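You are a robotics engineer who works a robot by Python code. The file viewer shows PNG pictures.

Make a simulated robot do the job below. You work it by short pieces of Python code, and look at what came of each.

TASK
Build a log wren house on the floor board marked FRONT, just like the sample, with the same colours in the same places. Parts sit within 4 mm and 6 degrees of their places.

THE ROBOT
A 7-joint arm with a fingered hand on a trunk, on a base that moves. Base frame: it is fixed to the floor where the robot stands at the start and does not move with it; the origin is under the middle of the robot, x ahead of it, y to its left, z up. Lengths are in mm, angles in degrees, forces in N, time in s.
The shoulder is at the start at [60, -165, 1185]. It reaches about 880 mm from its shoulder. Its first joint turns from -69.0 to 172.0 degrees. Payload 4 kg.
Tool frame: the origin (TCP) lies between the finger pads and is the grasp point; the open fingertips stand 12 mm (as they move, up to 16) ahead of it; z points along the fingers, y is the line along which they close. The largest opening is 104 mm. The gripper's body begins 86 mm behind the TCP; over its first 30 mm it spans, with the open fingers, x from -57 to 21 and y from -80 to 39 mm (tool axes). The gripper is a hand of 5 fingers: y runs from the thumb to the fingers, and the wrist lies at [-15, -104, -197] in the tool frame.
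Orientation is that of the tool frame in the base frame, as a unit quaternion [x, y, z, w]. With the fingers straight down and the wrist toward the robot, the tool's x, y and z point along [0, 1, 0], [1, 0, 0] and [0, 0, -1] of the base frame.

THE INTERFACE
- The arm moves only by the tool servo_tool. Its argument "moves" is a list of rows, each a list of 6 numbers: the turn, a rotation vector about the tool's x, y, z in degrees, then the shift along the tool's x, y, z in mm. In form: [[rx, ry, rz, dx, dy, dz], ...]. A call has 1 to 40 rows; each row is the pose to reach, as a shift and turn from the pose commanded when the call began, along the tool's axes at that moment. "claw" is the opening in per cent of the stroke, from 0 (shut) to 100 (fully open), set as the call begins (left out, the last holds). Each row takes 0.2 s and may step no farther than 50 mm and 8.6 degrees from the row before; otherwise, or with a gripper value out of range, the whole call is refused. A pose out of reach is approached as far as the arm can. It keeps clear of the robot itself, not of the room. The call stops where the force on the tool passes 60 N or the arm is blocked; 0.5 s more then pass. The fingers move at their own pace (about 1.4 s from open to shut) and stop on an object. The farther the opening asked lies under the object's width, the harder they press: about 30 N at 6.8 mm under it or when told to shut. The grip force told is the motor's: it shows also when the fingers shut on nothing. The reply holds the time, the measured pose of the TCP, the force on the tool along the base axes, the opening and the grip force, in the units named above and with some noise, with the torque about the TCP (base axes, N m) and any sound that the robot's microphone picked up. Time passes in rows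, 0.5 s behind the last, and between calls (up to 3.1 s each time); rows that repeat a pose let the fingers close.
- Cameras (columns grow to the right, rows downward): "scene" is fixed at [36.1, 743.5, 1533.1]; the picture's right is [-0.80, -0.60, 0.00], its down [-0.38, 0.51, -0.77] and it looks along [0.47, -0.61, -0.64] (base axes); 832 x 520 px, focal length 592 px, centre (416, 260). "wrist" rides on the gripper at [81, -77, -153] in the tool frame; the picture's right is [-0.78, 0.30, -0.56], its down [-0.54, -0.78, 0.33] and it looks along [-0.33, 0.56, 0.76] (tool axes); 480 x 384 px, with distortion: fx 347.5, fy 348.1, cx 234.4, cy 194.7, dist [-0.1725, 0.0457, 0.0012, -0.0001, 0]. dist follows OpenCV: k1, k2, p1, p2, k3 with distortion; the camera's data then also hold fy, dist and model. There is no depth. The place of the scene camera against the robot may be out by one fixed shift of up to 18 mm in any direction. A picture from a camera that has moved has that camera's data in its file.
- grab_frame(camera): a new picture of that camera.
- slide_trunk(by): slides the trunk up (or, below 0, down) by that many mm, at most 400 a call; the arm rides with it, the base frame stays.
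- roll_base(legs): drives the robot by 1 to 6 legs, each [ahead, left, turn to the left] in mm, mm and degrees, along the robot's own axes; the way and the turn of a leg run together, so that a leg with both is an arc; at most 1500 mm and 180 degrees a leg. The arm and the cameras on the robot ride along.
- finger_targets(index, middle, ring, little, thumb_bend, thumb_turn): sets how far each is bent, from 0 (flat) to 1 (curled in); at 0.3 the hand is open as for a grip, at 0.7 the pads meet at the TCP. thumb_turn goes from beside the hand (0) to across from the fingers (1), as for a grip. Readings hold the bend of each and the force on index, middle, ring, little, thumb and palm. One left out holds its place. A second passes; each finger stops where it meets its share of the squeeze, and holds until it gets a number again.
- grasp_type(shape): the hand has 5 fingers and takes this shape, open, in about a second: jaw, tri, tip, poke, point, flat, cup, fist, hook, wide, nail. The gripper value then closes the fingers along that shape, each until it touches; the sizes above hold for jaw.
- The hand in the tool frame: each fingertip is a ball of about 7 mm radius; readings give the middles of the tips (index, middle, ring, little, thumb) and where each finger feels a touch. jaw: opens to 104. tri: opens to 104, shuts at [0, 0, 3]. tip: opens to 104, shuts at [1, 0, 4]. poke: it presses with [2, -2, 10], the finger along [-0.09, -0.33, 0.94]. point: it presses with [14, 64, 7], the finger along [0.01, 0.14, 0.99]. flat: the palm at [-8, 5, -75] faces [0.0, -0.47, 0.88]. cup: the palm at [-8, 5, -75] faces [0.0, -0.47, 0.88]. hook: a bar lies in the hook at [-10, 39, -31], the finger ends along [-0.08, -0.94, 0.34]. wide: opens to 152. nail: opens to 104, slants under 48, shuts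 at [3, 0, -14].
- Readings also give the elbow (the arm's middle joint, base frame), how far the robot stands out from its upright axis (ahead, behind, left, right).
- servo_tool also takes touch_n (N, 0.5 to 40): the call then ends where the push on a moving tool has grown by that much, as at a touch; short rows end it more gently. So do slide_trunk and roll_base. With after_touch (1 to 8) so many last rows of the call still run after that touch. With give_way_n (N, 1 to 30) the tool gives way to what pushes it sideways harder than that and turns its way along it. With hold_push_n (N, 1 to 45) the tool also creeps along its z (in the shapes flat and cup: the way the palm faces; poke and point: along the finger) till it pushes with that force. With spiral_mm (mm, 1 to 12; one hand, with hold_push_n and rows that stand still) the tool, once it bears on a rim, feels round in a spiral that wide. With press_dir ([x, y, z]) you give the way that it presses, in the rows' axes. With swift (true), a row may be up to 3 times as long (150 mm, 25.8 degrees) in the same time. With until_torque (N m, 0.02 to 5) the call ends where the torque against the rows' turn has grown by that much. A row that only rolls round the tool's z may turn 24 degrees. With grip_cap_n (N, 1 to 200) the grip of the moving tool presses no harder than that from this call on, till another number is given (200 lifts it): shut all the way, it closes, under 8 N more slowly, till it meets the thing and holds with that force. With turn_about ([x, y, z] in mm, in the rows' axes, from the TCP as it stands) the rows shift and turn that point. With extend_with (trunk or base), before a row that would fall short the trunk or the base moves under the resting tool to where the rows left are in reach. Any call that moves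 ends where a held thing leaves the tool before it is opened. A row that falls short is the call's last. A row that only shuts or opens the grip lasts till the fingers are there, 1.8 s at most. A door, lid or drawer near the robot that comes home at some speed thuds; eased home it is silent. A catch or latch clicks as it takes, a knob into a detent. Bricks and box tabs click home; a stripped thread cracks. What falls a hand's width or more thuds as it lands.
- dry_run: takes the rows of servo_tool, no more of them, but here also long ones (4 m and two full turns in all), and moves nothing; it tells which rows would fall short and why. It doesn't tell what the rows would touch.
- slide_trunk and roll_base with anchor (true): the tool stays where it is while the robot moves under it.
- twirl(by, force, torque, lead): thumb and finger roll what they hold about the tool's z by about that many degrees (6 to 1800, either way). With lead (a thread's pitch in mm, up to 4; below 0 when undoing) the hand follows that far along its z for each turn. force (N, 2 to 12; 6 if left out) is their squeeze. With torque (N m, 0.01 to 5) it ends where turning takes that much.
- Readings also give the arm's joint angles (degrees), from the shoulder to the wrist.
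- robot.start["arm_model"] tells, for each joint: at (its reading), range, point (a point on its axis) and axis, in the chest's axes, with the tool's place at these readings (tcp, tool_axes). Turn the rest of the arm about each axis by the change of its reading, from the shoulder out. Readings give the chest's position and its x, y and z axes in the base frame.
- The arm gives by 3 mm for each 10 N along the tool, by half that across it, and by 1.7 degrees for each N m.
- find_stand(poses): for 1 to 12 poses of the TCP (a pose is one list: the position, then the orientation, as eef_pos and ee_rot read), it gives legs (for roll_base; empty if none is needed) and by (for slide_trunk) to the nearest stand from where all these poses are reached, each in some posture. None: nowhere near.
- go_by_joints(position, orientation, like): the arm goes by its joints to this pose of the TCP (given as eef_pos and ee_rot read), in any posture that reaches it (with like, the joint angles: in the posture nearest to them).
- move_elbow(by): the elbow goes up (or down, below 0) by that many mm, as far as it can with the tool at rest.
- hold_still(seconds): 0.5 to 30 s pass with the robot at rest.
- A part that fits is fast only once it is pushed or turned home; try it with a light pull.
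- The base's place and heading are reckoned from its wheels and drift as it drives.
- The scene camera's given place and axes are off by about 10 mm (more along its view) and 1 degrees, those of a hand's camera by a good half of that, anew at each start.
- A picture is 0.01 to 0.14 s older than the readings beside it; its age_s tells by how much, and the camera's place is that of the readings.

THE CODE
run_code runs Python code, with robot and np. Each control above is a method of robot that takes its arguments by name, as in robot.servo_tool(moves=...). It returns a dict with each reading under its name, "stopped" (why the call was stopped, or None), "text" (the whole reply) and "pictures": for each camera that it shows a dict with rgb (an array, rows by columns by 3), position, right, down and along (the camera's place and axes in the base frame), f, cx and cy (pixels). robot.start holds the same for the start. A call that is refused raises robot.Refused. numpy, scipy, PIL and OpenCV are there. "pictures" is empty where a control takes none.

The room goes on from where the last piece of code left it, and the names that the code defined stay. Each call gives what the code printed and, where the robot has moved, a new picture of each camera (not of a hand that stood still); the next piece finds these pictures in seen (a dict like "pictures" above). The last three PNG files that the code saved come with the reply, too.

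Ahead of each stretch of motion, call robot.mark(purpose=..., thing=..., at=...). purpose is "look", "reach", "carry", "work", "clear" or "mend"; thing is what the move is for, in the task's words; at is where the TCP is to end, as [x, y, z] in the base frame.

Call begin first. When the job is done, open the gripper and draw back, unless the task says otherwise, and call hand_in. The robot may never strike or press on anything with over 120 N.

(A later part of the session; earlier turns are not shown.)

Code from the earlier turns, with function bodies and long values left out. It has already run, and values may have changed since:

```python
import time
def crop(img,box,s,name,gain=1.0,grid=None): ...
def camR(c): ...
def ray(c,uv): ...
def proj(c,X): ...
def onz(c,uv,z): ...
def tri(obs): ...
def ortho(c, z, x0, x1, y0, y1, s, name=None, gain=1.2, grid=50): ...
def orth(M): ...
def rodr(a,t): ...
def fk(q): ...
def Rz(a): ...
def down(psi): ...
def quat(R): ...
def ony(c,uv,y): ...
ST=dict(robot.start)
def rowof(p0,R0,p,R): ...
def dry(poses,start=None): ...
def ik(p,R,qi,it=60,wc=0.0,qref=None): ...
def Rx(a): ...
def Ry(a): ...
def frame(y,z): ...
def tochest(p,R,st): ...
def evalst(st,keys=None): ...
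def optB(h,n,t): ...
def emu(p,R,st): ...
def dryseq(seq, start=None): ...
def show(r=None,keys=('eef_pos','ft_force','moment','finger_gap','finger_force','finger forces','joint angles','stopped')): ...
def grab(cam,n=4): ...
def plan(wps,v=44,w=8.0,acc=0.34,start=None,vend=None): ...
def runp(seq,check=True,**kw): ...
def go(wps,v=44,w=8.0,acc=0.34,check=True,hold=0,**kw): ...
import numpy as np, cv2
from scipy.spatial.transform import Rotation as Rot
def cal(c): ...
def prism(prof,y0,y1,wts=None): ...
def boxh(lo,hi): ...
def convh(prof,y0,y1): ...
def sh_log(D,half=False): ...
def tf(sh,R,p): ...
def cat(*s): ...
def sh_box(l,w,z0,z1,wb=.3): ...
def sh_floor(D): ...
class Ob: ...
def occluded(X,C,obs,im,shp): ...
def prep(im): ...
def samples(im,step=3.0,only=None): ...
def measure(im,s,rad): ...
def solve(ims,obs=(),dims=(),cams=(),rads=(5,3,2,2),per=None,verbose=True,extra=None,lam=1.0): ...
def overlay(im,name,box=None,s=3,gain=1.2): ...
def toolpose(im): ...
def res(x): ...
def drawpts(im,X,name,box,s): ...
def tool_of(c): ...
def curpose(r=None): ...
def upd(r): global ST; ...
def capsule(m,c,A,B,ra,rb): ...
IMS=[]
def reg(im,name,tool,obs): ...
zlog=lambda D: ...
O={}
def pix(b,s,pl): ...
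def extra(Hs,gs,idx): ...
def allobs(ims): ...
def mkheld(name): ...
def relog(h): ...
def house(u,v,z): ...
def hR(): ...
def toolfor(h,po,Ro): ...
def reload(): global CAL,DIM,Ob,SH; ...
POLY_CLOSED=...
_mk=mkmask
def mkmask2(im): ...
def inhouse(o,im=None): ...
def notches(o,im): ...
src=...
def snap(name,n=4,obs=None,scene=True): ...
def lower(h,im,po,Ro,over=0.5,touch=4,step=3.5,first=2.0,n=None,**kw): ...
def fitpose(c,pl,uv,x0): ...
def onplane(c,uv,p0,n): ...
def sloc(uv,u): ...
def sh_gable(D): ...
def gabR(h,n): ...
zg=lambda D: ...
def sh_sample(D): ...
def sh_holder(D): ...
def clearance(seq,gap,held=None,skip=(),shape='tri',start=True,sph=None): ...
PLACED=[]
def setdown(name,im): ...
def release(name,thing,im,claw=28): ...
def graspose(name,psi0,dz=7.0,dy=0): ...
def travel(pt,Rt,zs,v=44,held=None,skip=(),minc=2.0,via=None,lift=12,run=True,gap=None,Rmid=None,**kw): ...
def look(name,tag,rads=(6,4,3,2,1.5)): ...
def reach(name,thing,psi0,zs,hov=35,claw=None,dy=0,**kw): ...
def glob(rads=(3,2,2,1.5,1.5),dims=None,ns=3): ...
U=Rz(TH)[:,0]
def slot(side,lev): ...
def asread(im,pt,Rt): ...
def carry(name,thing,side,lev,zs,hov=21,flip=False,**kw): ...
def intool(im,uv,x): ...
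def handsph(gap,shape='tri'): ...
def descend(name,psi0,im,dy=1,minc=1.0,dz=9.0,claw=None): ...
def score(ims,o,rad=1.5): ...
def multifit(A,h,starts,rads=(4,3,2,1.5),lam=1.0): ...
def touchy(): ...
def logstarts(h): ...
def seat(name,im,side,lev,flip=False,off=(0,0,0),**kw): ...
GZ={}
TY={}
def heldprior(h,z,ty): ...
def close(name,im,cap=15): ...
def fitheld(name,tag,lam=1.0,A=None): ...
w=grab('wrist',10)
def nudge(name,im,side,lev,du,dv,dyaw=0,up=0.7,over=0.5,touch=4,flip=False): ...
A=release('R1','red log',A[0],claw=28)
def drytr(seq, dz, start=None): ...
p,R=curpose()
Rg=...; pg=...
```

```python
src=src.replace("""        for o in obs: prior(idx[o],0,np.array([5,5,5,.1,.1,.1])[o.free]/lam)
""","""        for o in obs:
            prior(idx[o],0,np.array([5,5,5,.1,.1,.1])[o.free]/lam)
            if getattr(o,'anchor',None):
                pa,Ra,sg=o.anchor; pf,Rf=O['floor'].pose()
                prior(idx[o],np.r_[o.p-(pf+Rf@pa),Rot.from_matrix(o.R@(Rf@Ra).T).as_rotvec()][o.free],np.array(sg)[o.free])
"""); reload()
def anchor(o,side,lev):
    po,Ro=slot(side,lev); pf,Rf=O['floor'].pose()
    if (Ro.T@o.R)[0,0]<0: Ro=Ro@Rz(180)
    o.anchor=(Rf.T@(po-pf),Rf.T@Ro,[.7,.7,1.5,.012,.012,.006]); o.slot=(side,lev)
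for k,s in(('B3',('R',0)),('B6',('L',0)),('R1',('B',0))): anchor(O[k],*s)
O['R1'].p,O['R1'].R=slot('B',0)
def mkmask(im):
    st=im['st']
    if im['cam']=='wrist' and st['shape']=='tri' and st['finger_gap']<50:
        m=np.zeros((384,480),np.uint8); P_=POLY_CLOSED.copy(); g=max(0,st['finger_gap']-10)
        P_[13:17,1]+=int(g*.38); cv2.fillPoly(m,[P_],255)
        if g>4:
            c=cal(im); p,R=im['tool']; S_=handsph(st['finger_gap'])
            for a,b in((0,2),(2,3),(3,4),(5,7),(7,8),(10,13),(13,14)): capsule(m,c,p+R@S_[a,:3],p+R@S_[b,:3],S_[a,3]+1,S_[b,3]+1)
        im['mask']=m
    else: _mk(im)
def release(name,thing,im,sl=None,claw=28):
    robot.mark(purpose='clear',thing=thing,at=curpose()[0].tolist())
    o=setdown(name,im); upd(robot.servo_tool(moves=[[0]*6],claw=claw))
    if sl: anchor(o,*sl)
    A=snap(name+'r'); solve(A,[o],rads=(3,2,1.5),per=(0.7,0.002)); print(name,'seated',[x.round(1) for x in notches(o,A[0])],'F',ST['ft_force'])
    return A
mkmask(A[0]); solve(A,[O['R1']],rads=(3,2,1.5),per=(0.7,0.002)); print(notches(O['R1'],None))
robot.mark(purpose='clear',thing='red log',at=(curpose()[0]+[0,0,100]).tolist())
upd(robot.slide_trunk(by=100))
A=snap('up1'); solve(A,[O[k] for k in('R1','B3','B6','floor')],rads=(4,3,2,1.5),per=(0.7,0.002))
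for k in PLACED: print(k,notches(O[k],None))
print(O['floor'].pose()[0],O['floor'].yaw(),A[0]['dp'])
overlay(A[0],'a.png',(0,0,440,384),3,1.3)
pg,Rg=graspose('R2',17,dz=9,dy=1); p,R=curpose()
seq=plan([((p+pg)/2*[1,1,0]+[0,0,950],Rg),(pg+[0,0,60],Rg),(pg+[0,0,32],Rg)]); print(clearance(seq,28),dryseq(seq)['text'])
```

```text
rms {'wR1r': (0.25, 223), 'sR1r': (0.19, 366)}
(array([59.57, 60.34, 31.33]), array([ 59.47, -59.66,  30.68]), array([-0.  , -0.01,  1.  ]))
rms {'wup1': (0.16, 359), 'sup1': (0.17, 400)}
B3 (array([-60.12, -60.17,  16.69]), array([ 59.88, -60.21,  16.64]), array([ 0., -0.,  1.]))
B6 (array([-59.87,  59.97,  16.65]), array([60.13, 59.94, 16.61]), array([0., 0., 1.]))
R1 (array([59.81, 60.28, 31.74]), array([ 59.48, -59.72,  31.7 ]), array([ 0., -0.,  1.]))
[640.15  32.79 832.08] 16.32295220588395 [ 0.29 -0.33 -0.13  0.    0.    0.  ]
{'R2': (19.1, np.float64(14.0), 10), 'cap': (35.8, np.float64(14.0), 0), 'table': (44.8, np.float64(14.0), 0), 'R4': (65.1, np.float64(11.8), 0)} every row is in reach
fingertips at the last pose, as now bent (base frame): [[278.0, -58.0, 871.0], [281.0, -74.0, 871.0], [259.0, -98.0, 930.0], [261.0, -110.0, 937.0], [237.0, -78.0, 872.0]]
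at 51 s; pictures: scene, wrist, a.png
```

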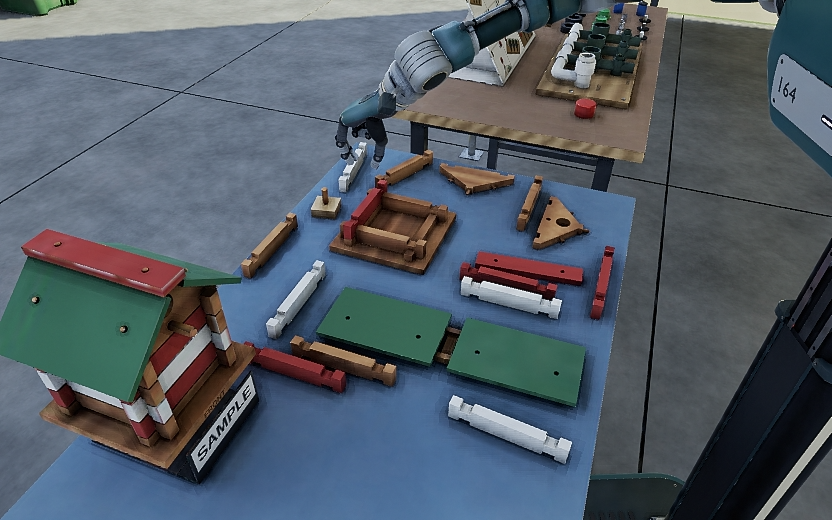

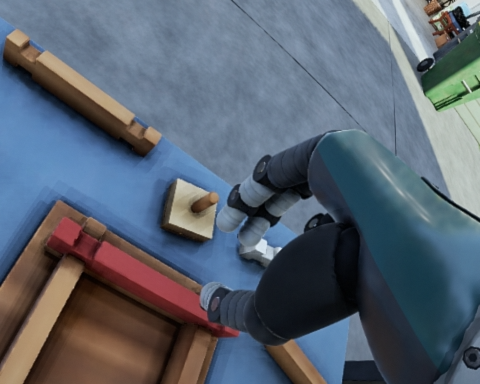

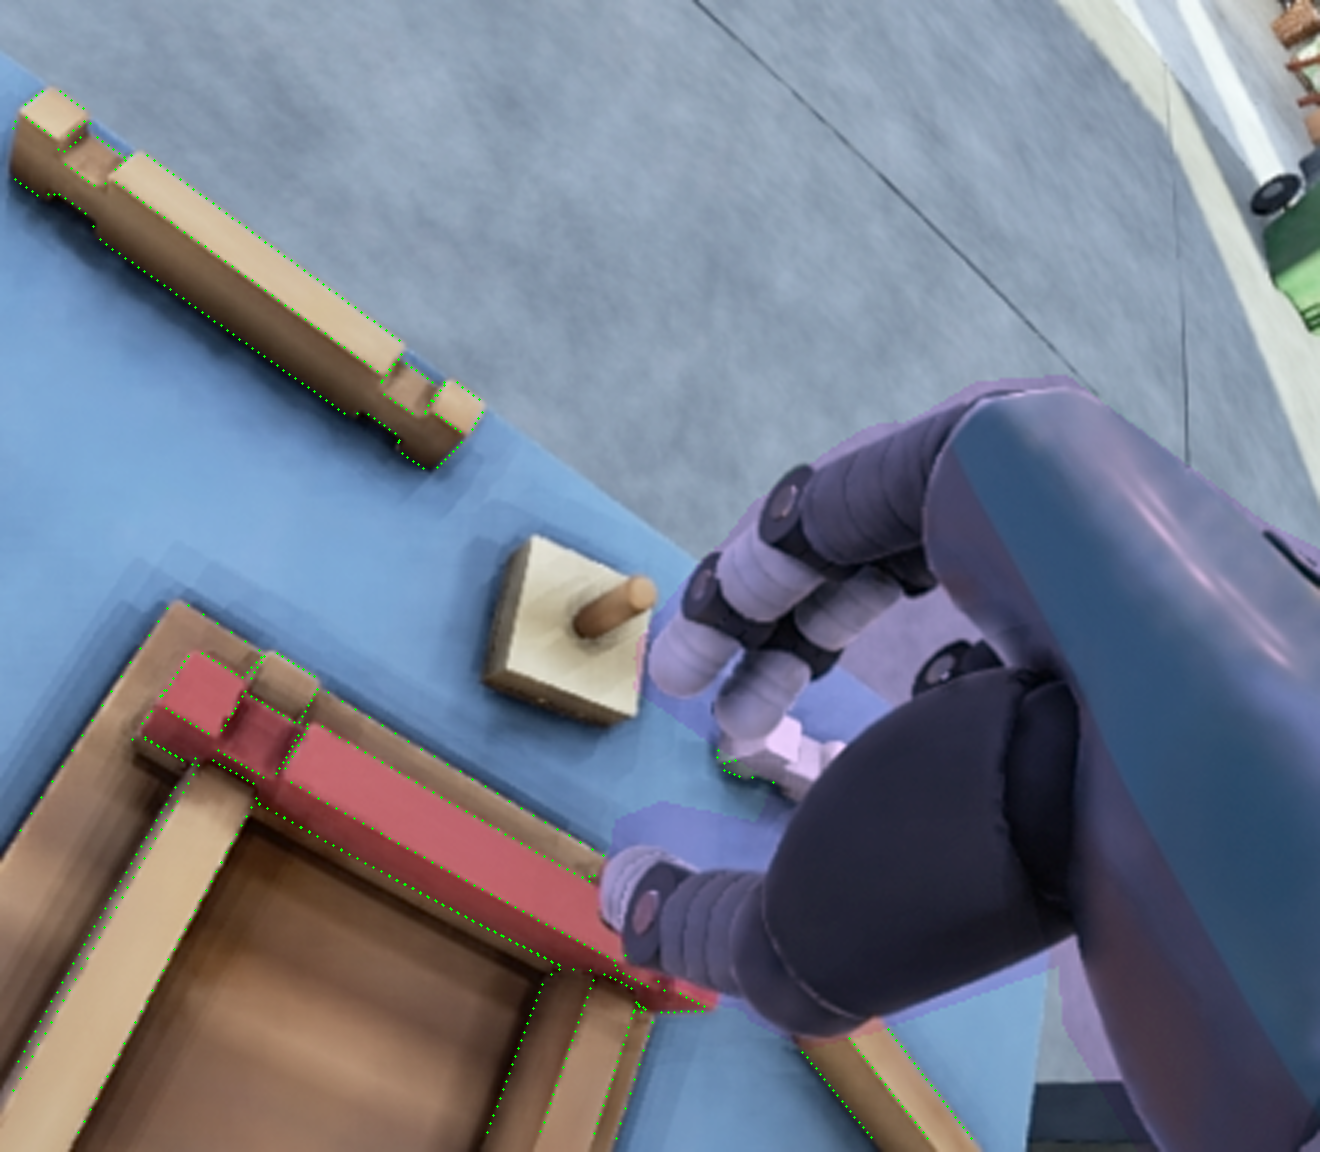

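```python
def floortrack(ims):
    f=O['floor']
    for im in ims:
        g=Ob('f','floor',f.p,f.R,zf=f.zf); im2=dict(im); im2['obs']=[g if o.kind=='floor' else o for o in im['obs']]
        solve([im2],[g],rads=(2,1.5,1.5,1.5),verbose=False); print(im['name'],g.p[:2].round(2),round(g.yaw(),2),end=' | ')
    print()
floortrack([im for im in IMS if im['cam']=='scene'])
robot.mark(purpose='reach',thing='red log',at=pg.tolist())
runp(seq); show(); A,d=look('R2','a')
overlay(A[0],'a.png',(0,0,440,384),2.5,1.3)
```

```text
S1 [641.19  33.11] 16.54 | S2 [641.18  33.13] 16.52 | sB3g [641.16  33.14] 16.51 | sB3g2 [641.19  33.11] 16.54 | sB3c [641.19  33.11] 16.55 | sB3p [641.06  33.29] 16.51 | sB3d [640.83  33.25] 16.43 | sB3r [640.8   33.26] 16.4 | sB6a [640.83  33.21] 16.41 | sB6g [640.85  33.22] 16.44 | sB6p [640.71  33.52] 16.41 | sB6d [640.57  33.84] 16.4 | sB6r [640.52  33.94] 16.4 | sR1a [640.68  33.63] 16.4 | sR1g [640.68  33.59] 16.41 | sR1p [640.61  33.7 ] 16.42 | sR1d [640.58  33.61] 16.48 | sR1e [639.85  33.33] 16.35 | sR1r [639.83  33.33] 16.35 | sup1 [639.88  33.33] 16.37 | 
{'eef_pos': [259.0, -72.6, 877.6], 'ft_force': [0.1, -0.1, -0.4], 'moment': [0.0, 0.03, 0.0], 'finger_gap': 28.6, 'finger_force': 0.0, 'finger forces': [0.0, 0.0, 0.0, 0.0, 0.0, 0.0], 'joint angles': [0.9, 68.0, -93.3, 133.6, -36.1, -84.7, 124.3], 'stopped': None}
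rms {'wR2a': (0.2, 74), 'sR2a': (0.27, 8)}
R2 moved [0.  0.3 0. ] 0.1 sd [0.14 0.15 0.  ]
at 54 s; pictures: scene, wrist, a.png
```

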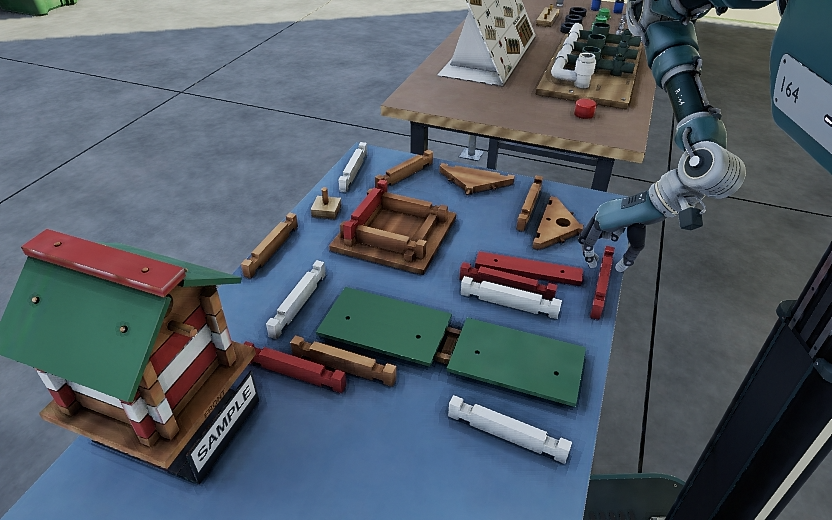

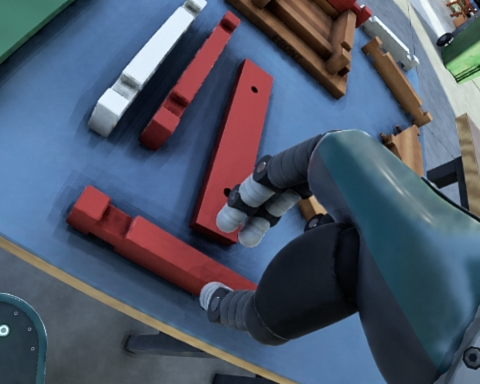

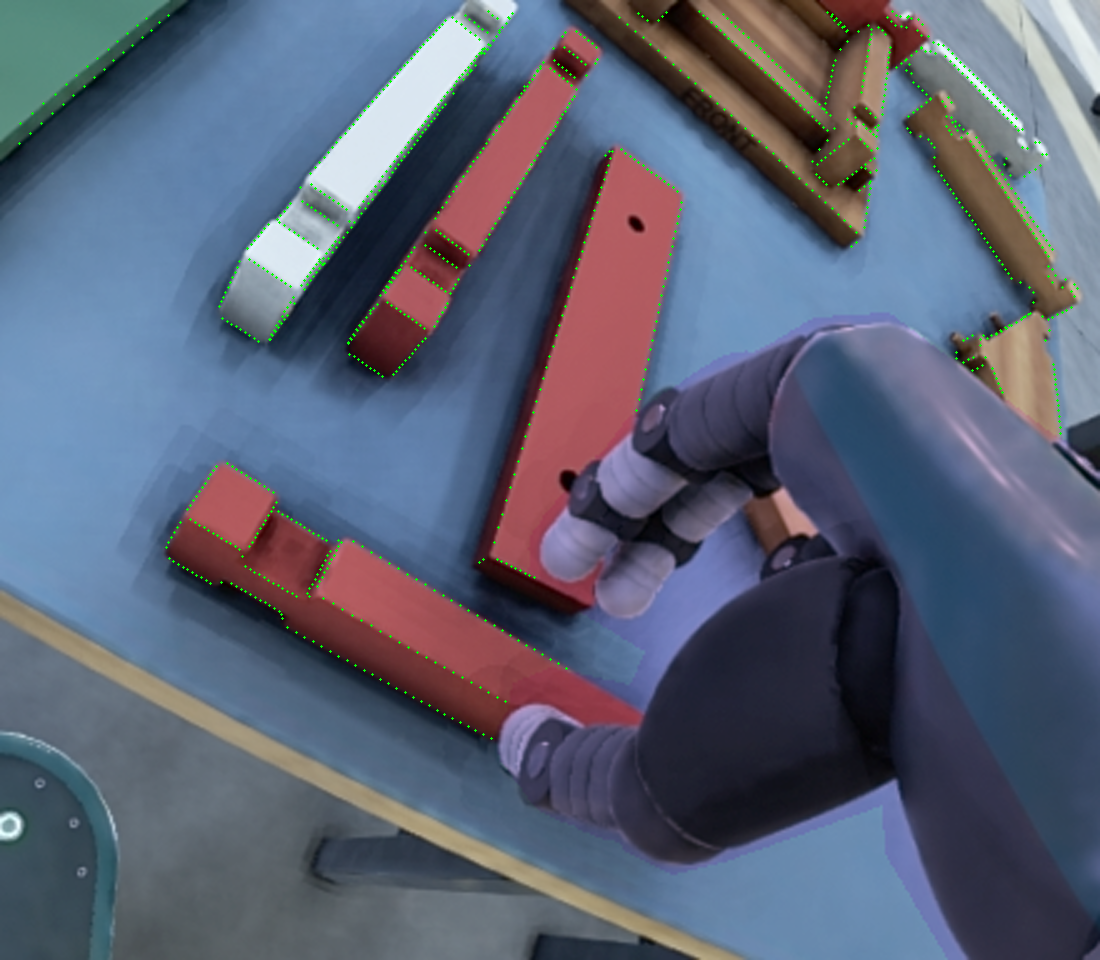

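```python
def byname(n): return [im for im in IMS if im['name']==n][-1]
overlay(byname('wR1e'),'a.png',(60,140,260,300),7,1.5); overlay(byname('wR1d'),'b.png',(60,140,260,300),7,1.5)
```

```text
at 54 s; pictures: a.png, b.png
```

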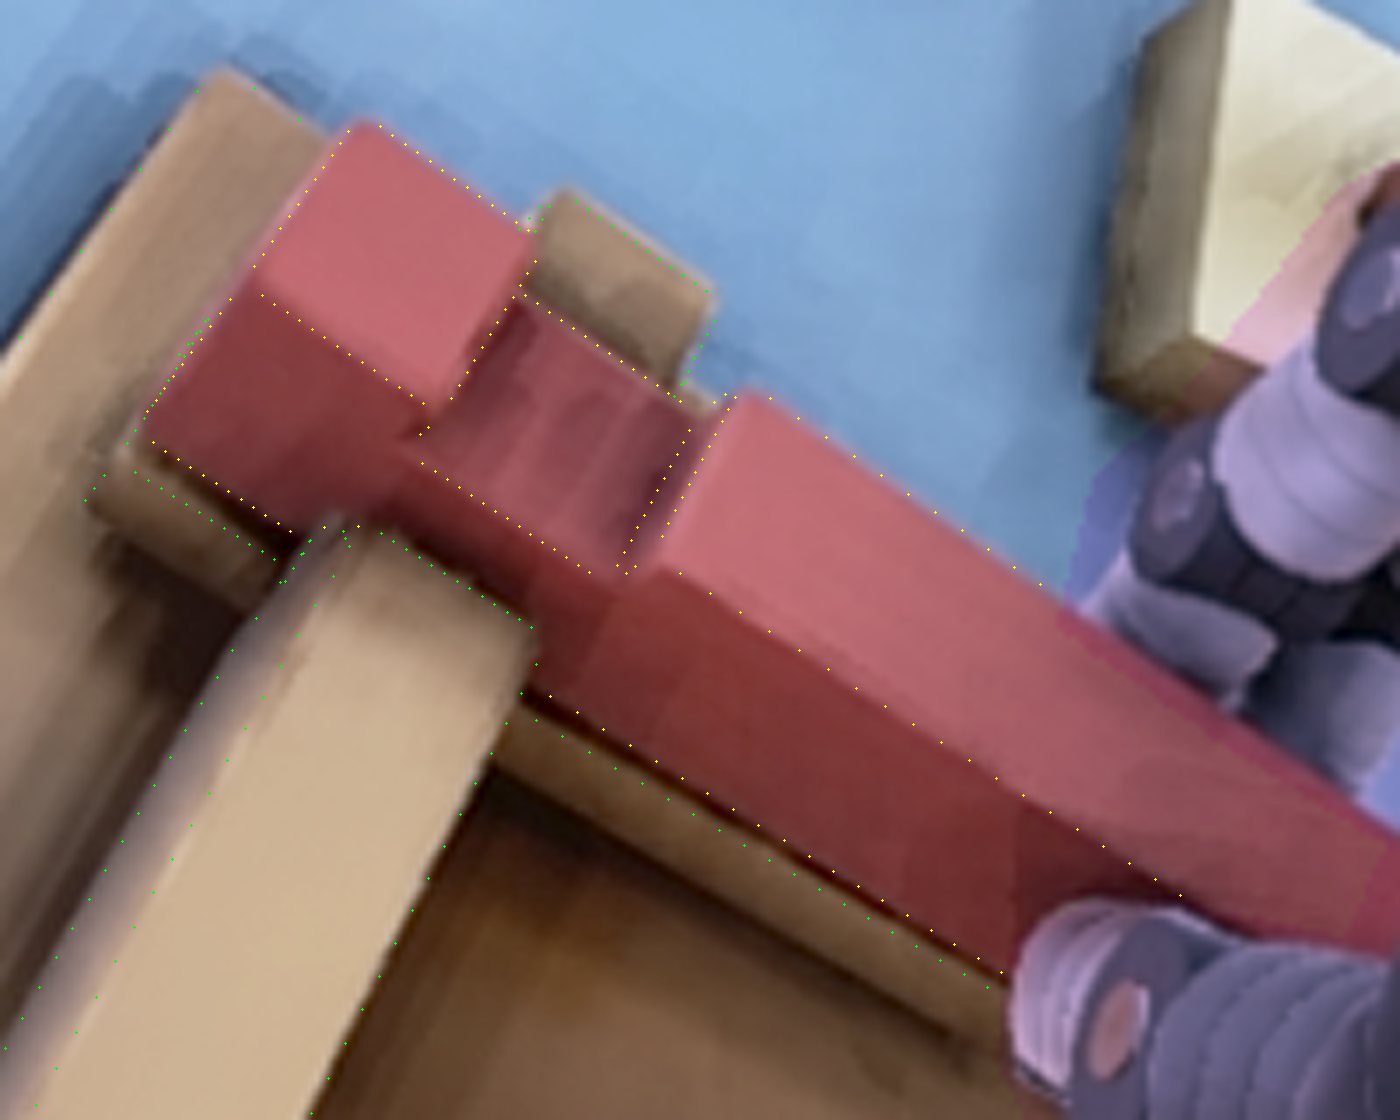

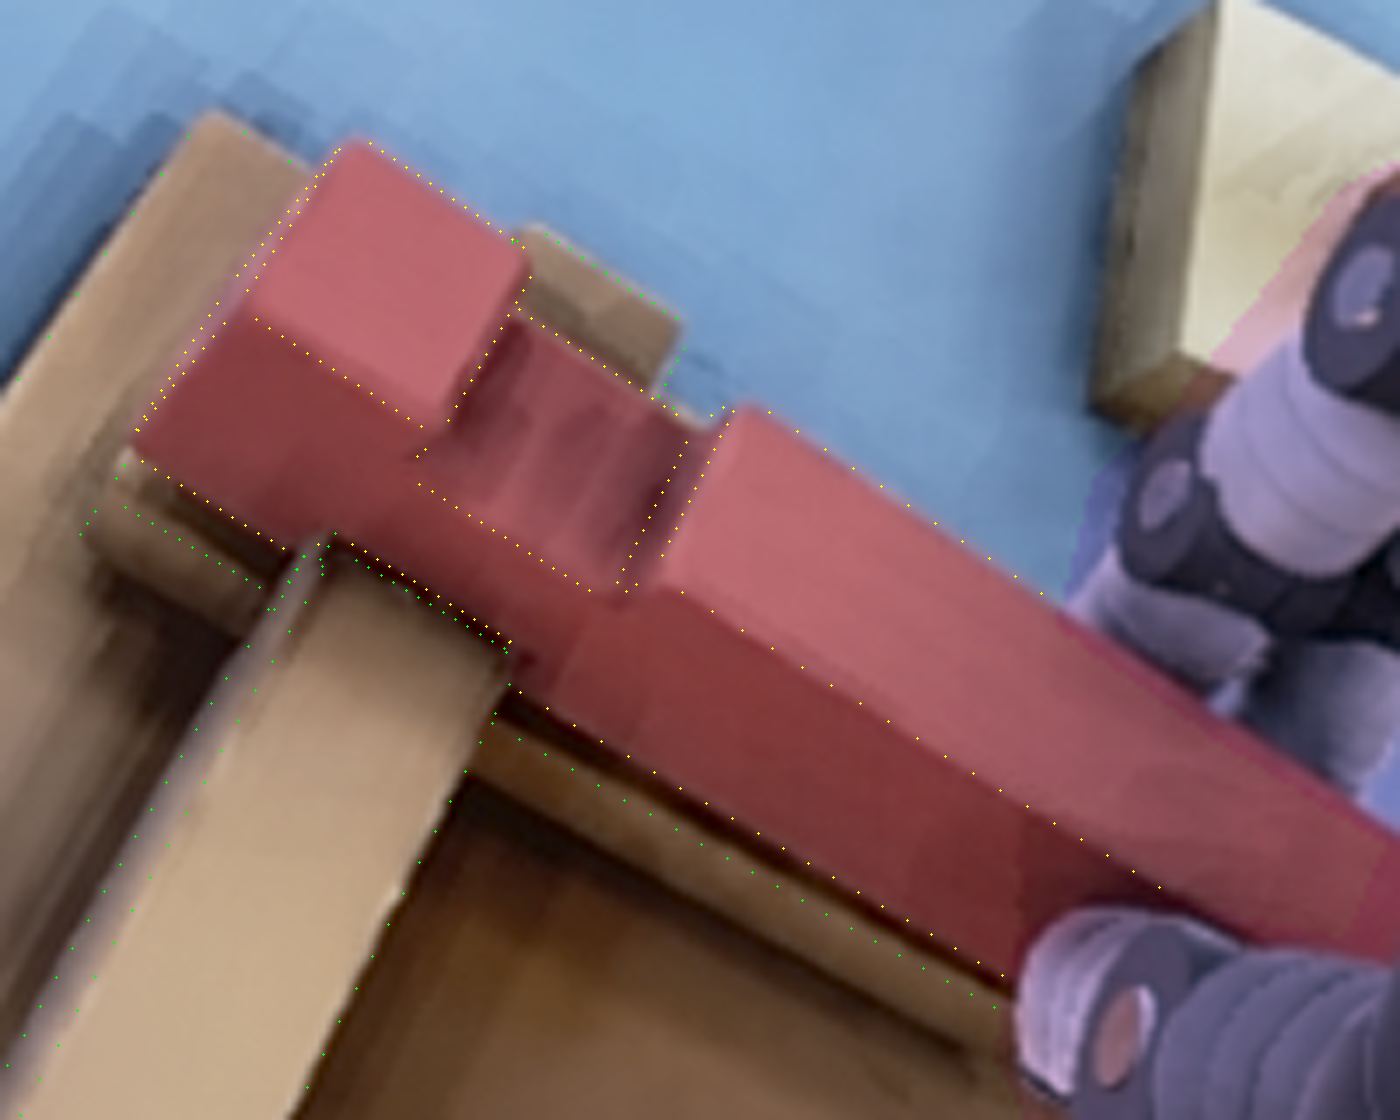

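```python
src=open('fit.py').read() if False else src
src=src.replace("""        if s.held:
""","""        if getattr(s,'inh',False):
            pf,Rf=floorof(im).pose(None,D); return pf+Rf@p,Rf@s.R
        if s.held:
""").replace("def tooleff(","""def floorof(im):
    if im is not None:
        for o in im['obs']:
            if o.kind=='floor': return o
    return O['floor']
def tooleff(""")
src=src.replace("""                    J.append(Jo[:,o.free]);cols.append(idx[o])
""","""                    if getattr(o,'inh',False): Rf=floorof(im).R; Jo=np.c_[Jo[:,:3]@Rf,Jo[:,3:]@Rf]
                    J.append(Jo[:,o.free]);cols.append(idx[o])
                if getattr(o,'inh',False) and floorof(im) in idx:
                    f_=floorof(im); J.append(np.c_[g,np.cross(X-f_.pose()[0],g)][:,f_.free]);cols.append(idx[f_])
""")
src=src.replace("""pa,Ra,sg=o.anchor; pf,Rf=O['floor'].pose()""","""pa,Ra,sg=o.anchor; pf,Rf=np.zeros(3),np.eye(3)""")
src=src.replace("only=None if (dims or cams or per) else list(obs)","only=None if (dims or cams or per or any(o.kind=='floor' for o in obs)) else list(obs)")
OldOb=Ob; exec(src[src.index('class Ob:'):src.index('def floorof')],globals()); OldOb.pose=Ob.pose; Ob=OldOb; reload()
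def tohouse(o):
    p,R=inhouse(o); o.p,o.R,o.inh=p,R,True
for k in PLACED: tohouse(O[k])
def inhouse(o,im=None):
    p,R=o.pose(im); pf,Rf=floorof(im).pose(); return Rf.T@(p-pf),Rf.T@R
def newfloor(ims=()):
    f=O['floor']; g=Ob('floor','floor',f.p,f.R,zf=f.zf); O['floor']=g
    for im in ims: im['obs']=[g if o.kind=='floor' else o for o in im['obs']]
    return g
names=[im['name'] for im in IMS]
i0=names.index('wB3d'); i1=names.index('wR1e')
f0=newfloor(IMS[:i0]); f0.p[:2]=[641.1,33.03]; f1=newfloor(IMS[i0:i1]); f1.p[:2]=[640.7,33.2]; f2=newfloor(IMS[i1:]); f2.p[:2]=[640.1,32.8]
def setdown(name,im):
    h=O[name]; p,R=inhouse(h,im); o=Ob(name+'p',h.kind,p,R); o.inh=True; O[name]=o; PLACED.append(name); return o
def anchor(o,side,lev):
    po,Ro=slot(side,lev); pf,Rf=O['floor'].pose(); Ra=Rf.T@Ro
    if (Ra.T@o.R)[0,0]<0: Ra=Ra@Rz(180)
    o.anchor=(Rf.T@(po-pf),Ra,[.7,.7,1.5,.012,.012,.006]); o.slot=(side,lev)
def fitheld(name,tag,lam=1.0,A=None):
    h=O[name]
    if A is None:
        f=newfloor(); h=Ob(name+tag,h.kind,h.p,h.R,held=True); O[name]=h; A=snap(name+tag); TY[name].append(touchy())
    f=O['floor']; h.fit=False; solve(A,[],rads=(4,3),per=(0.8,0.002),verbose=False); solve(A,[f],rads=(3,2,1.5),per=(0.8,0.002),verbose=False,lam=3); h.fit=True
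    s=multifit(A,h,[(h.p.copy(),h.R.copy())]+logstarts(h)); free=h.p.copy()
    solve(A,[h,f],rads=(1.5,1.5,1.5),per=(0.8,0.002),lam=lam,extra=heldprior(h,GZ[name],np.mean(TY[name][-2:])) if tag=='p' else None)
    print('in hand',relog(h),'free',free,'score',round(s),'touch y',np.round(TY[name],1),'dp',A[0]['dp'][:3],'floor',f.p[:2],round(f.yaw(),2)); 
    print('notches',[x.round(2) for x in notches(h,A[0])])
    return A
def heldprior(h,z,ty):
    def ex(Hs,gs,idx):
        if h in idx:
            i=idx[h][2]; Hs[i,i]+=1/.6**2; gs[i]+=(z-h.p[2])/.6**2
            i=idx[h][1]; Hs[i,i]+=1/1.**2; gs[i]+=(ty-h.p[1])/1.**2
    return ex
t=time.time(); glob(rads=(2,1.5,1.5,1.5)); print(time.time()-t)
print([ (f.p[:2],round(f.yaw(),2)) for f in(f0,f1,f2)])
for k in PLACED: print(k,notches(O[k],None))
for im in IMS:
    for o in im['obs']:
        if o.held and im['cam']=='wrist': print(im['name'],relog(o),[x.round(1) for x in notches(o,im)[:2]],im['dp'][:3])
```

```text
rms {'W1': (0.16, 419), 'W2': (0.16, 526), 'wB3g': (0.21, 368), 'wB3g2': (0.21, 336), 'wB3c': (0.2, 344), 'wB3p': (0.22, 400), 'wB3d': (0.22, 409), 'wB3r': (0.21, 378), 'wB6a': (0.21, 362), 'wB6g': (0.24, 268), 'wB6c': (0.23, 297), 'wB6p': (0.2, 382), 'wB6d': (0.21, 383), 'wB6r': (0.2, 372), 'wR1a': (0.23, 168), 'wR1g': (0.24, 159), 'wR1c': (0.34, 112), 'wR1p': (0.22, 271), 'wR1d': (0.21, 254), 'wR1e': (0.22, 258), 'wR1r': (0.23, 237), 'wup1': (0.18, 351), 'wR2a': (0.22, 488), 'S1': (0.16, 674), 'sR1r': (0.17, 565), 'sup1': (0.17, 603), 'sR2a': (0.17, 606)}
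{'zt': (np.float64(819.97), np.float64(0.43)), 'L': (np.float64(167.75), np.float64(0.14)), 'W': (np.float64(15.88), np.float64(0.05)), 'H': (np.float64(29.68), np.float64(0.15)), 'S': (np.float64(120.03), np.float64(0.13)), 'Nw': (np.float64(16.92), np.float64(0.08)), 'Nd': (np.float64(7.47), np.float64(0.07)), 'FL': (np.float64(189.92), np.float64(0.17)), 'FW': (np.float64(190.1), np.float64(0.17)), 'FT': (np.float64(12.65), np.float64(0.19)), 'SF': (np.float64(120.08), np.float64(0.12)), 'HH': (np.float64(15.59), np.float64(0.08)), 'RL': (np.float64(190.07), np.float64(0.24)), 'RW': (np.float64(112.08), np.float64(0.16)), 'RZ': (np.float64(19.24), np.float64(0.16)), 'CL': (np.float64(189.96), np.float64(0.38)), 'CW': (np.float64(36.08), np.float64(0.15)), 'CT': (np.float64(11.07), np.float64(0.23)), 'bev': (np.float64(0.46), np.float64(0.1))}
wrist [ 1.42  0.18 -5.72] [ 0.11  0.25 -0.13] sd [0.22 0.2  0.36] [0.04 0.03 0.04]
scene [-14.94   4.07  13.72] [-0.17  0.23 -0.58] sd [1.14 0.8  0.84] [0.04 0.06 0.03]
3.6992998123168945
[(array([641.04,  33.15]), np.float64(16.47)), (array([640.84,  33.1 ]), np.float64(16.42)), (array([639.93,  32.89]), np.float64(16.23))]
B3 (array([-60.54, -60.35,  16.67]), array([ 59.46, -60.05,  16.71]), array([-0., -0.,  1.]))
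B6 (array([-60.44,  60.  ,  16.97]), array([59.56, 60.14, 16.86]), array([0., 0., 1.]))
R1 (array([59.56, 60.47, 32.61]), array([ 59.37, -59.53,  32.36]), array([ 0., -0.,  1.]))
wB3c [-0.99 -2.67  5.91  0.42 -0.18 -2.9 ] [array([-154.2,  -58.5,    2.5]), array([-160.1, -178.4,    2.9])] [-0.11  0.37  0.13]
wB3p [-1.53 -2.86  5.68  1.66 -0.08 -1.92] [array([-59.9, -58.1,  36.8]), array([ 60.1, -59.3,  35.5])] [ 1.15 -0.19  0.18]
wB3d [-1.14 -3.11  5.56  1.55 -0.94 -1.64] [array([-60.7, -60.6,  17. ]), array([ 59.3, -60.2,  17.3])] [ 0.27 -0.76  0.2 ]
wB6c [-0.3  -0.22 10.    1.33 -0.52  0.66] [array([-351.1,  149.4,    2.2]), array([-231.1,  148.9,    3. ])] [ 0.45 -0.63  0.66]
wB6p [-0.56 -0.2  10.59  1.87 -0.93  0.81] [array([-60. ,  67.8,  37. ]), array([59.8, 61.8, 37.9])] [-0.8   0.27 -0.04]
wB6d [-0.62 -0.34 10.17  1.63 -1.19  0.72] [array([-60.5,  60.5,  16.5]), array([59.5, 60.4, 17. ])] [-0.69  0.57 -0.3 ]
wR1c [-0.85 -1.4   8.42  0.85 -0.27 -0.87] [array([136.6, 234. ,   1.3]), array([138.4, 114. ,   1.8])] [-0.29 -0.    0.43]
wR1p [-0.94 -1.36  9.08  1.27 -0.53 -0.47] [array([60. , 60.7, 52.6]), array([ 58.9, -59.3,  53.5])] [ 0.59 -0.6   0.75]
wR1d [-0.43 -1.48  8.7   1.15  2.68 -0.74] [array([59.3, 59.9, 38.8]), array([ 59.8, -60. ,  33.6])] [-0.25  0.18  0.28]
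wR1e [ 0.33 -1.34  8.41  1.42  1.71  0.7 ] [array([61.4, 60.7, 31.7]), array([ 59.3, -59.2,  33.1])] [-0.09 -0.29 -0.37]
at 54 s; pictures: none, as the robot has not moved
```

```python
Z0=16.6; PITCH=31.2
A=[byname('wR2a')]
A=descend('R2',17,A[0]); h=close('R2',A[0])
po,Ro=slot('F',0); pt,Rt=toolfor(h,po,Ro); p,R=curpose()
robot.mark(purpose='carry',thing='red log',at=pt.tolist())
seq=plan([(p+[0,0,25],R),(p+[0,0,55]+25*U,R),(pt+[0,0,50]-20*U,Rt),(pt+[0,0,21],Rt)]); cl=clearance(seq,16,h); print(cl)
assert min(v[0] for v in cl.values())>3
runp(seq); show(); A=fitheld('R2','p')
overlay(A[0],'a.png',(0,60,400,384),3.5,1.3)
```

```text
clear {'R2': (6.0, np.float64(2.5), 10), 'cap': (7.7, np.float64(4.0), 0), 'table': (12.8, np.float64(4.0), 0), 'R4': (55.5, np.float64(4.0), 2)}
F [-0.1, 0.4, -0.3] [0.0, 0.0, 0.0, 0.0, 0.1, 0.0] None 28.6
rms {'wR2g': (0.21, 67), 'sR2g': (0.29, 6)}
R2 moved [0.  0.2 0. ] 0.0 sd [0.15 0.12 0.  ]
in tool [ 0.7 -0.7  7.4]
grip 9.8 [7.8, 6.6, 0.0, 0.0, 14.4, 0.0] [[9.1, 7.6, 3.8], [-8.8, 7.7, 3.8], None, None, [-0.4, -9.6, 2.9]] F [0.2, 0.6, 0.0]
in hand [ 0.37 -0.19  7.29  1.2   0.22 -0.92] score 77 z before 7.4
{'B6': (6.6, np.float64(11.0), 73), 'B3': (6.9, np.float64(11.0), 61), 'cap': (12.4, np.float64(0.2), 0), 'table': (13.8, np.float64(0.2), 0)}
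{'eef_pos': [582.2, 15.3, 896.2], 'ft_force': [0.5, -0.1, -0.4], 'moment': [-0.02, 0.0, 0.02], 'finger_gap': 9.7, 'finger_force': 14.6, 'finger forces': [7.5, 7.4, 0.1, 0.0, 14.9, 0.0], 'joint angles': [34.0, 71.7, -74.3, 105.8, 14.7, -50.8, 91.1], 'stopped': None}
rms {'wR2p': (0.24, 371), 'sR2p': (0.17, 371)}
in hand [ 0.25 -0.44  7.3   1.13 -0.17 -1.89] free [ 0.27 -0.45  7.22] score 76 touch y [-1.  -0.8] dp [-0.18  0.44  0.39] floor [639.88  32.92] 16.2
notches [array([-60.97,  59.58,  54.88]), array([-58.78, -60.39,  56.2 ]), array([0.  , 0.01, 1.  ])]
at 60 s; pictures: scene, wrist, a.png
```

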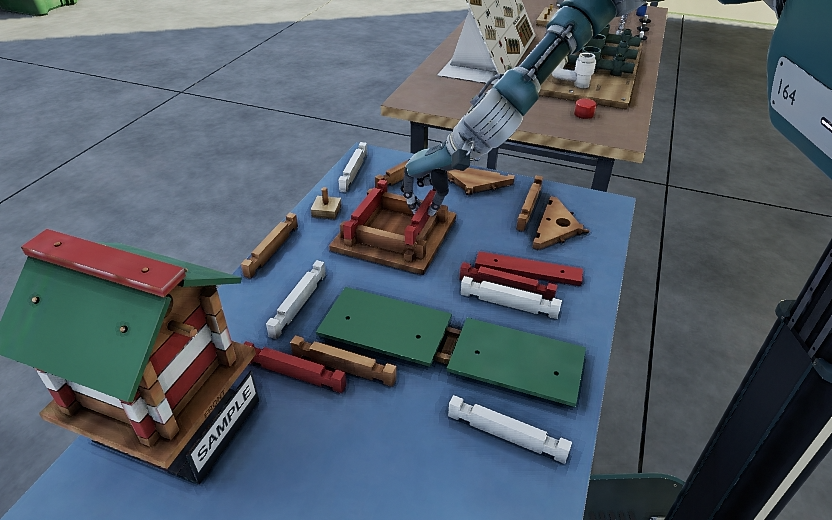

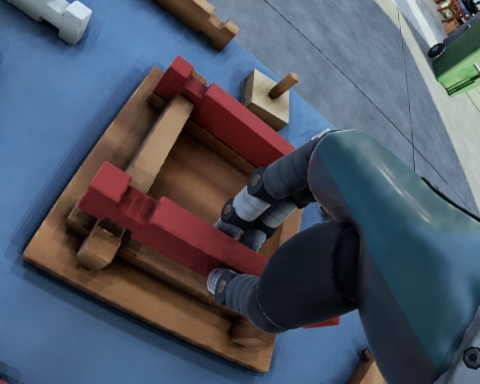

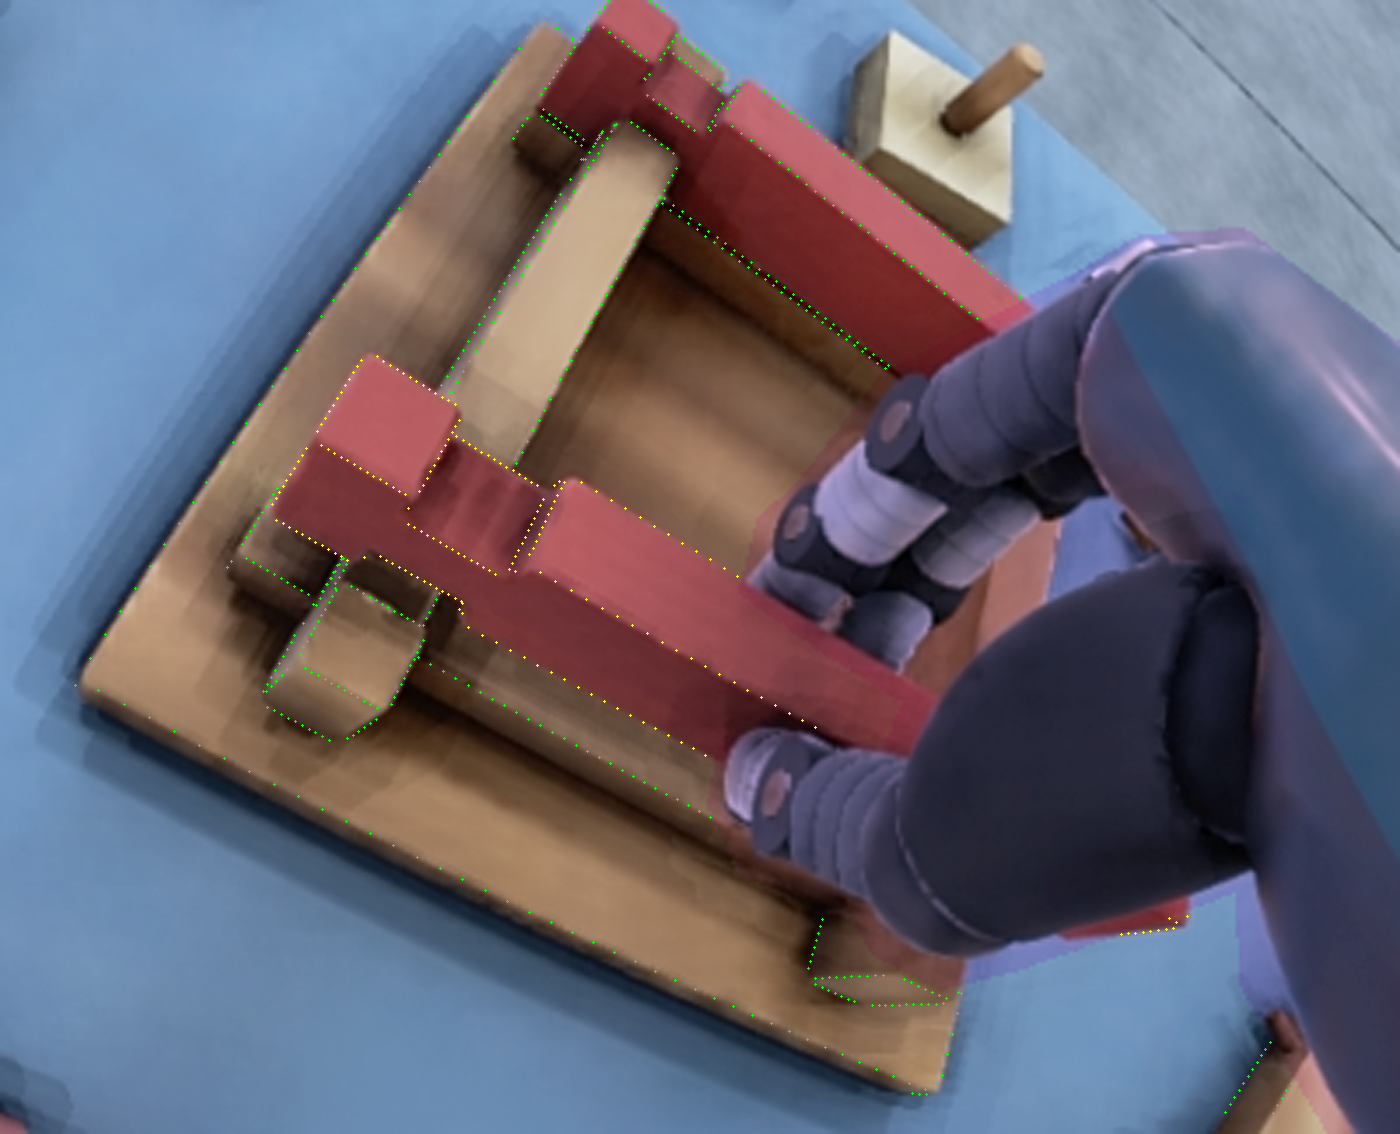

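```python
src=src.replace("        ww=w[ei].copy()\n","        ww=w[ei].copy()\n        if o.held: ww=np.maximum(ww,0.7)*np.where(uv[:,0]>290,1.5,1) if im['cam']=='wrist' else np.maximum(ww,0.7)\n"); reload()
A=fitheld('R2','p',A=A)
overlay(A[0],'a.png',(270,290,370,360),10,1.3); overlay(A[1],'b.png',(390,170,470,260),10,1.3)
```

```text
rms {'wR2p': (0.24, 386), 'sR2p': (0.17, 373)}
in hand [ 0.23 -0.39  7.32  1.02 -0.2  -1.88] free [ 0.23 -0.41  7.27] score 94 touch y [-1.  -0.8] dp [-0.18  0.44  0.39] floor [639.88  32.92] 16.2
notches [array([-60.91,  59.56,  54.82]), array([-58.74, -60.42,  56.2 ]), array([-0.  ,  0.01,  1.  ])]
at 60 s; pictures: a.png, b.png
```

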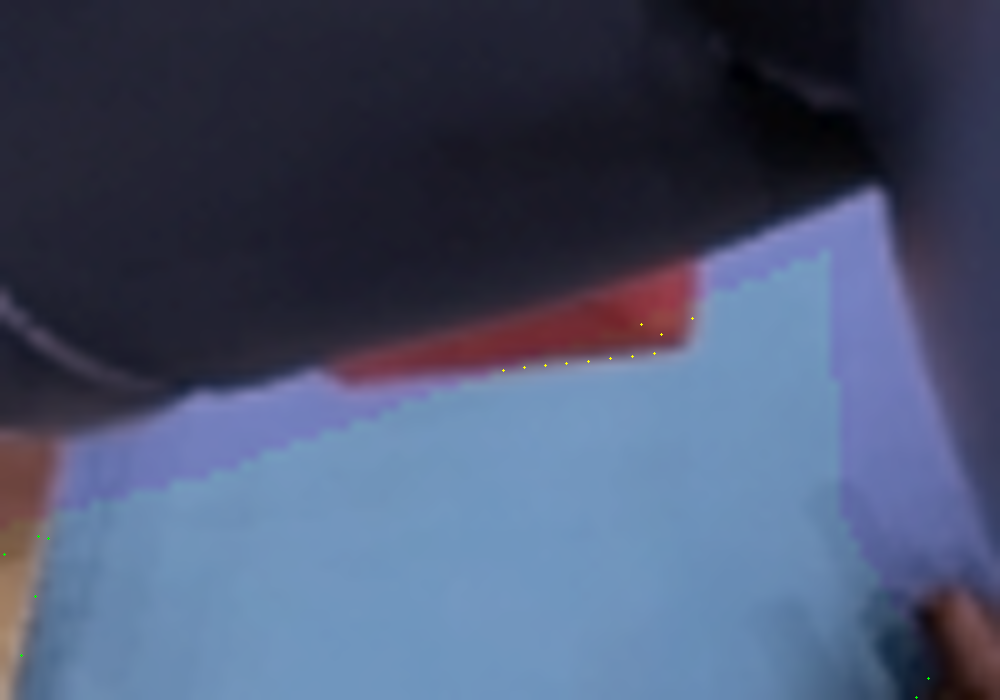

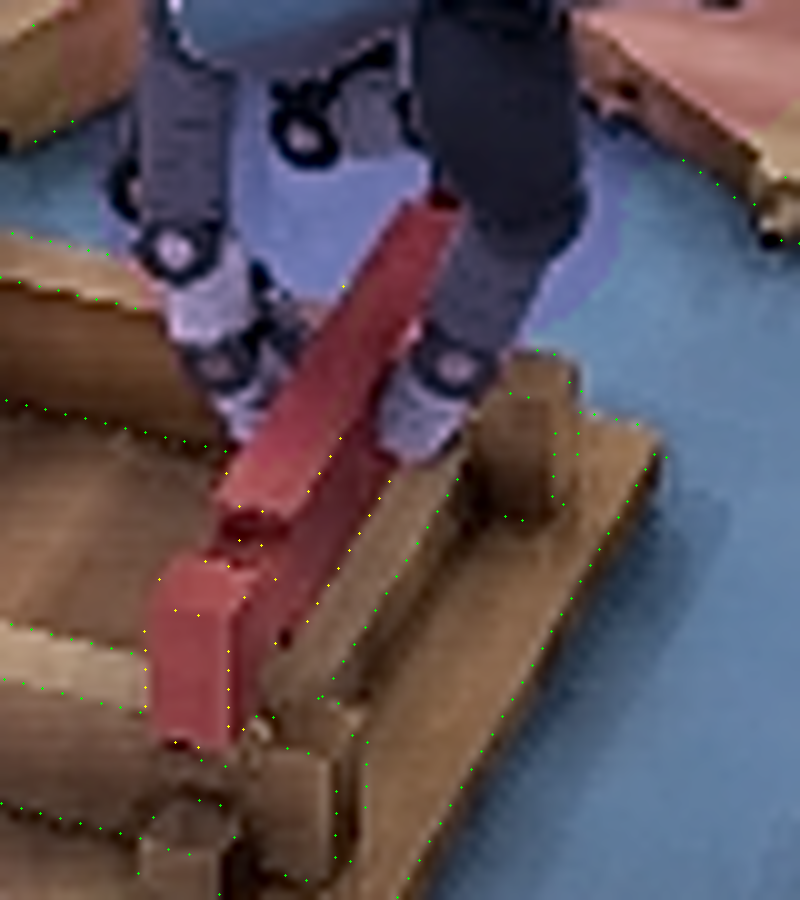

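```python
A,e=seat('R2',A[0],'F',0,off=(-0.3,0,0),touch=7)
crop(A[0]['rgb'],(60,140,200,280),7,'a.png',1.6)
```

```text
drop 23.3 left [-1.86 -0.08  2.43] rot [-0.21  0.2  -0.06] F [0.1, 1.0, 1.9] M [-0.02, 0.02, -0.04] stopped in row 9: the force on the tool changed by as much as was asked; the commanded pose now lies on the row's line, as far along as the tool got
rms {'wR2d': (0.25, 375), 'sR2d': (0.18, 364)}
in hand [ 0.05 -0.57  6.63  1.39 -3.62 -0.35] free [ 0.12 -0.66  6.59] score 108 touch y [-1.  -0.8 -0.9] dp [-0.09 -0.72 -0.05] floor [639.79  32.78] 16.24
notches [array([-59.44,  60.37,  32.61]), array([-62.72, -59.35,  40.14]), array([0.01, 0.06, 1.  ])]
above seat 0.4 7.9
at 63 s; pictures: scene, wrist, a.png
```

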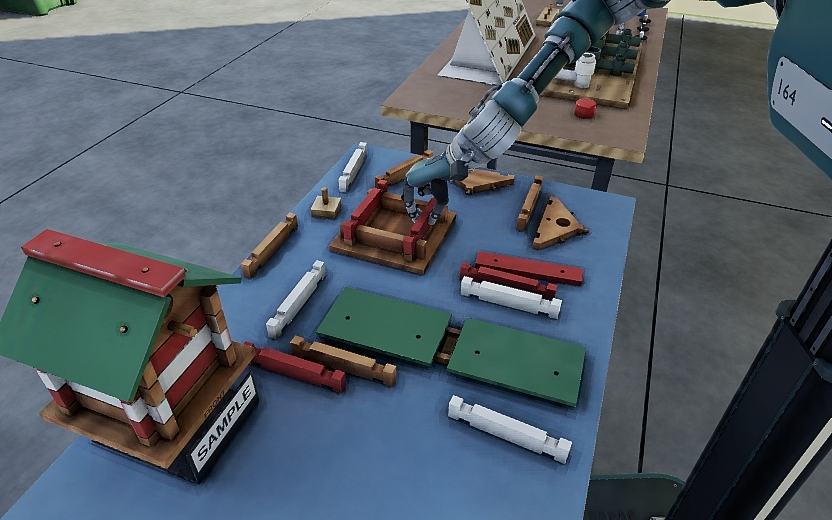

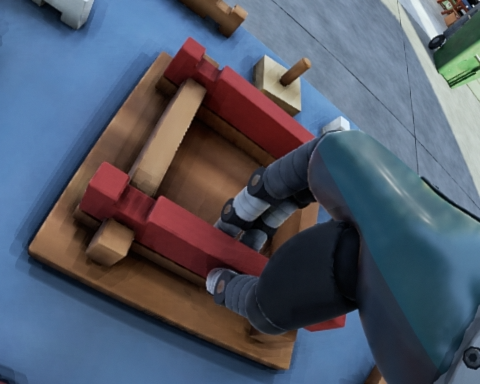

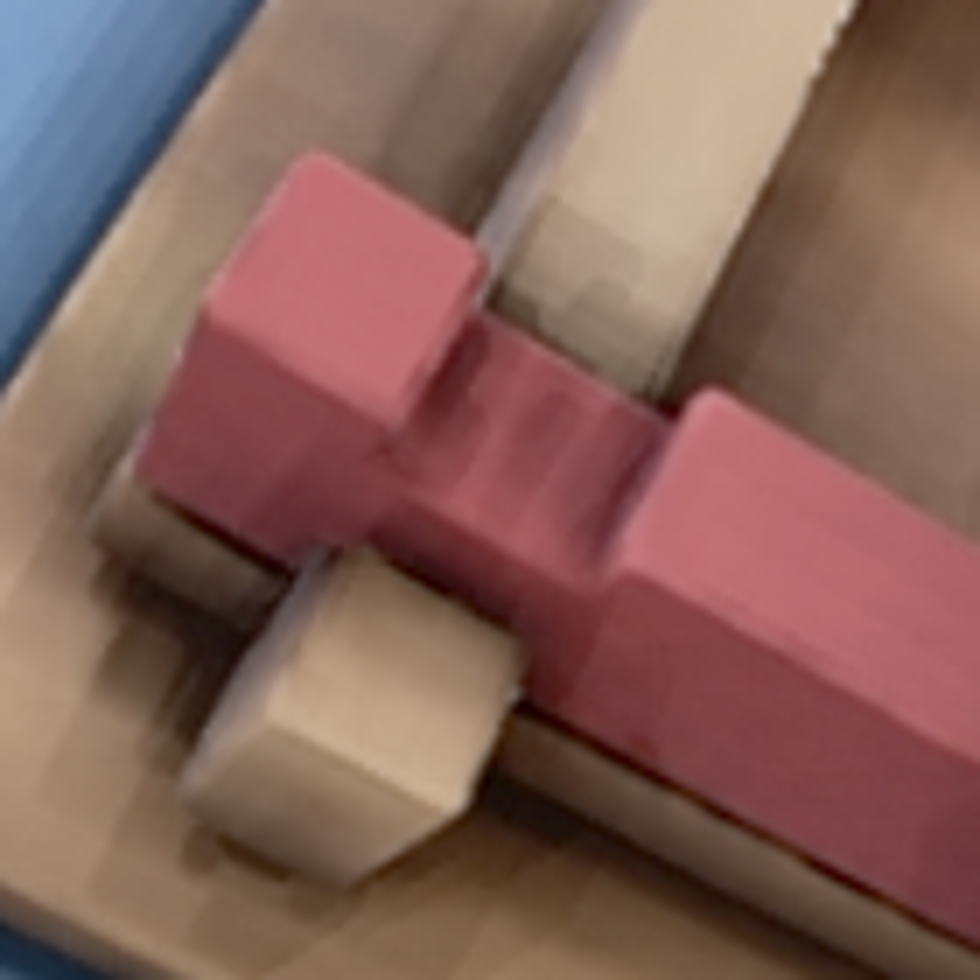

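```python
robot.mark(purpose='mend',thing='red log',at=(curpose()[0]-[0,0,4]).tolist())
A,e=nudge('R2',A[0],'F',0,1.4,-0.3,dyaw=0.9,touch=7)
```

```text
[0.2, 0.4, -1.3] [0.0, 0.0, 0.02] stopped in row 4: the force on the tool changed by as much as was asked; the commanded pose now lies on the row's line, as far along as the tool got
rms {'wR2e': (0.26, 402), 'sR2e': (0.18, 365)}
in hand [ 0.01 -0.35  6.41  1.58 -4.6  -1.7 ] free [ 0.05 -0.38  6.43] score 110 touch y [-1.  -0.8 -0.9 -0.9] dp [-0.22  0.22 -0.11] floor [639.77  32.82] 16.18
notches [array([-60.31,  60.61,  34.3 ]), array([-59.1 , -59.38,  35.59]), array([0.  , 0.01, 1.  ])]
above seat 2.1 3.4
at 65 s; pictures: scene, wrist
```

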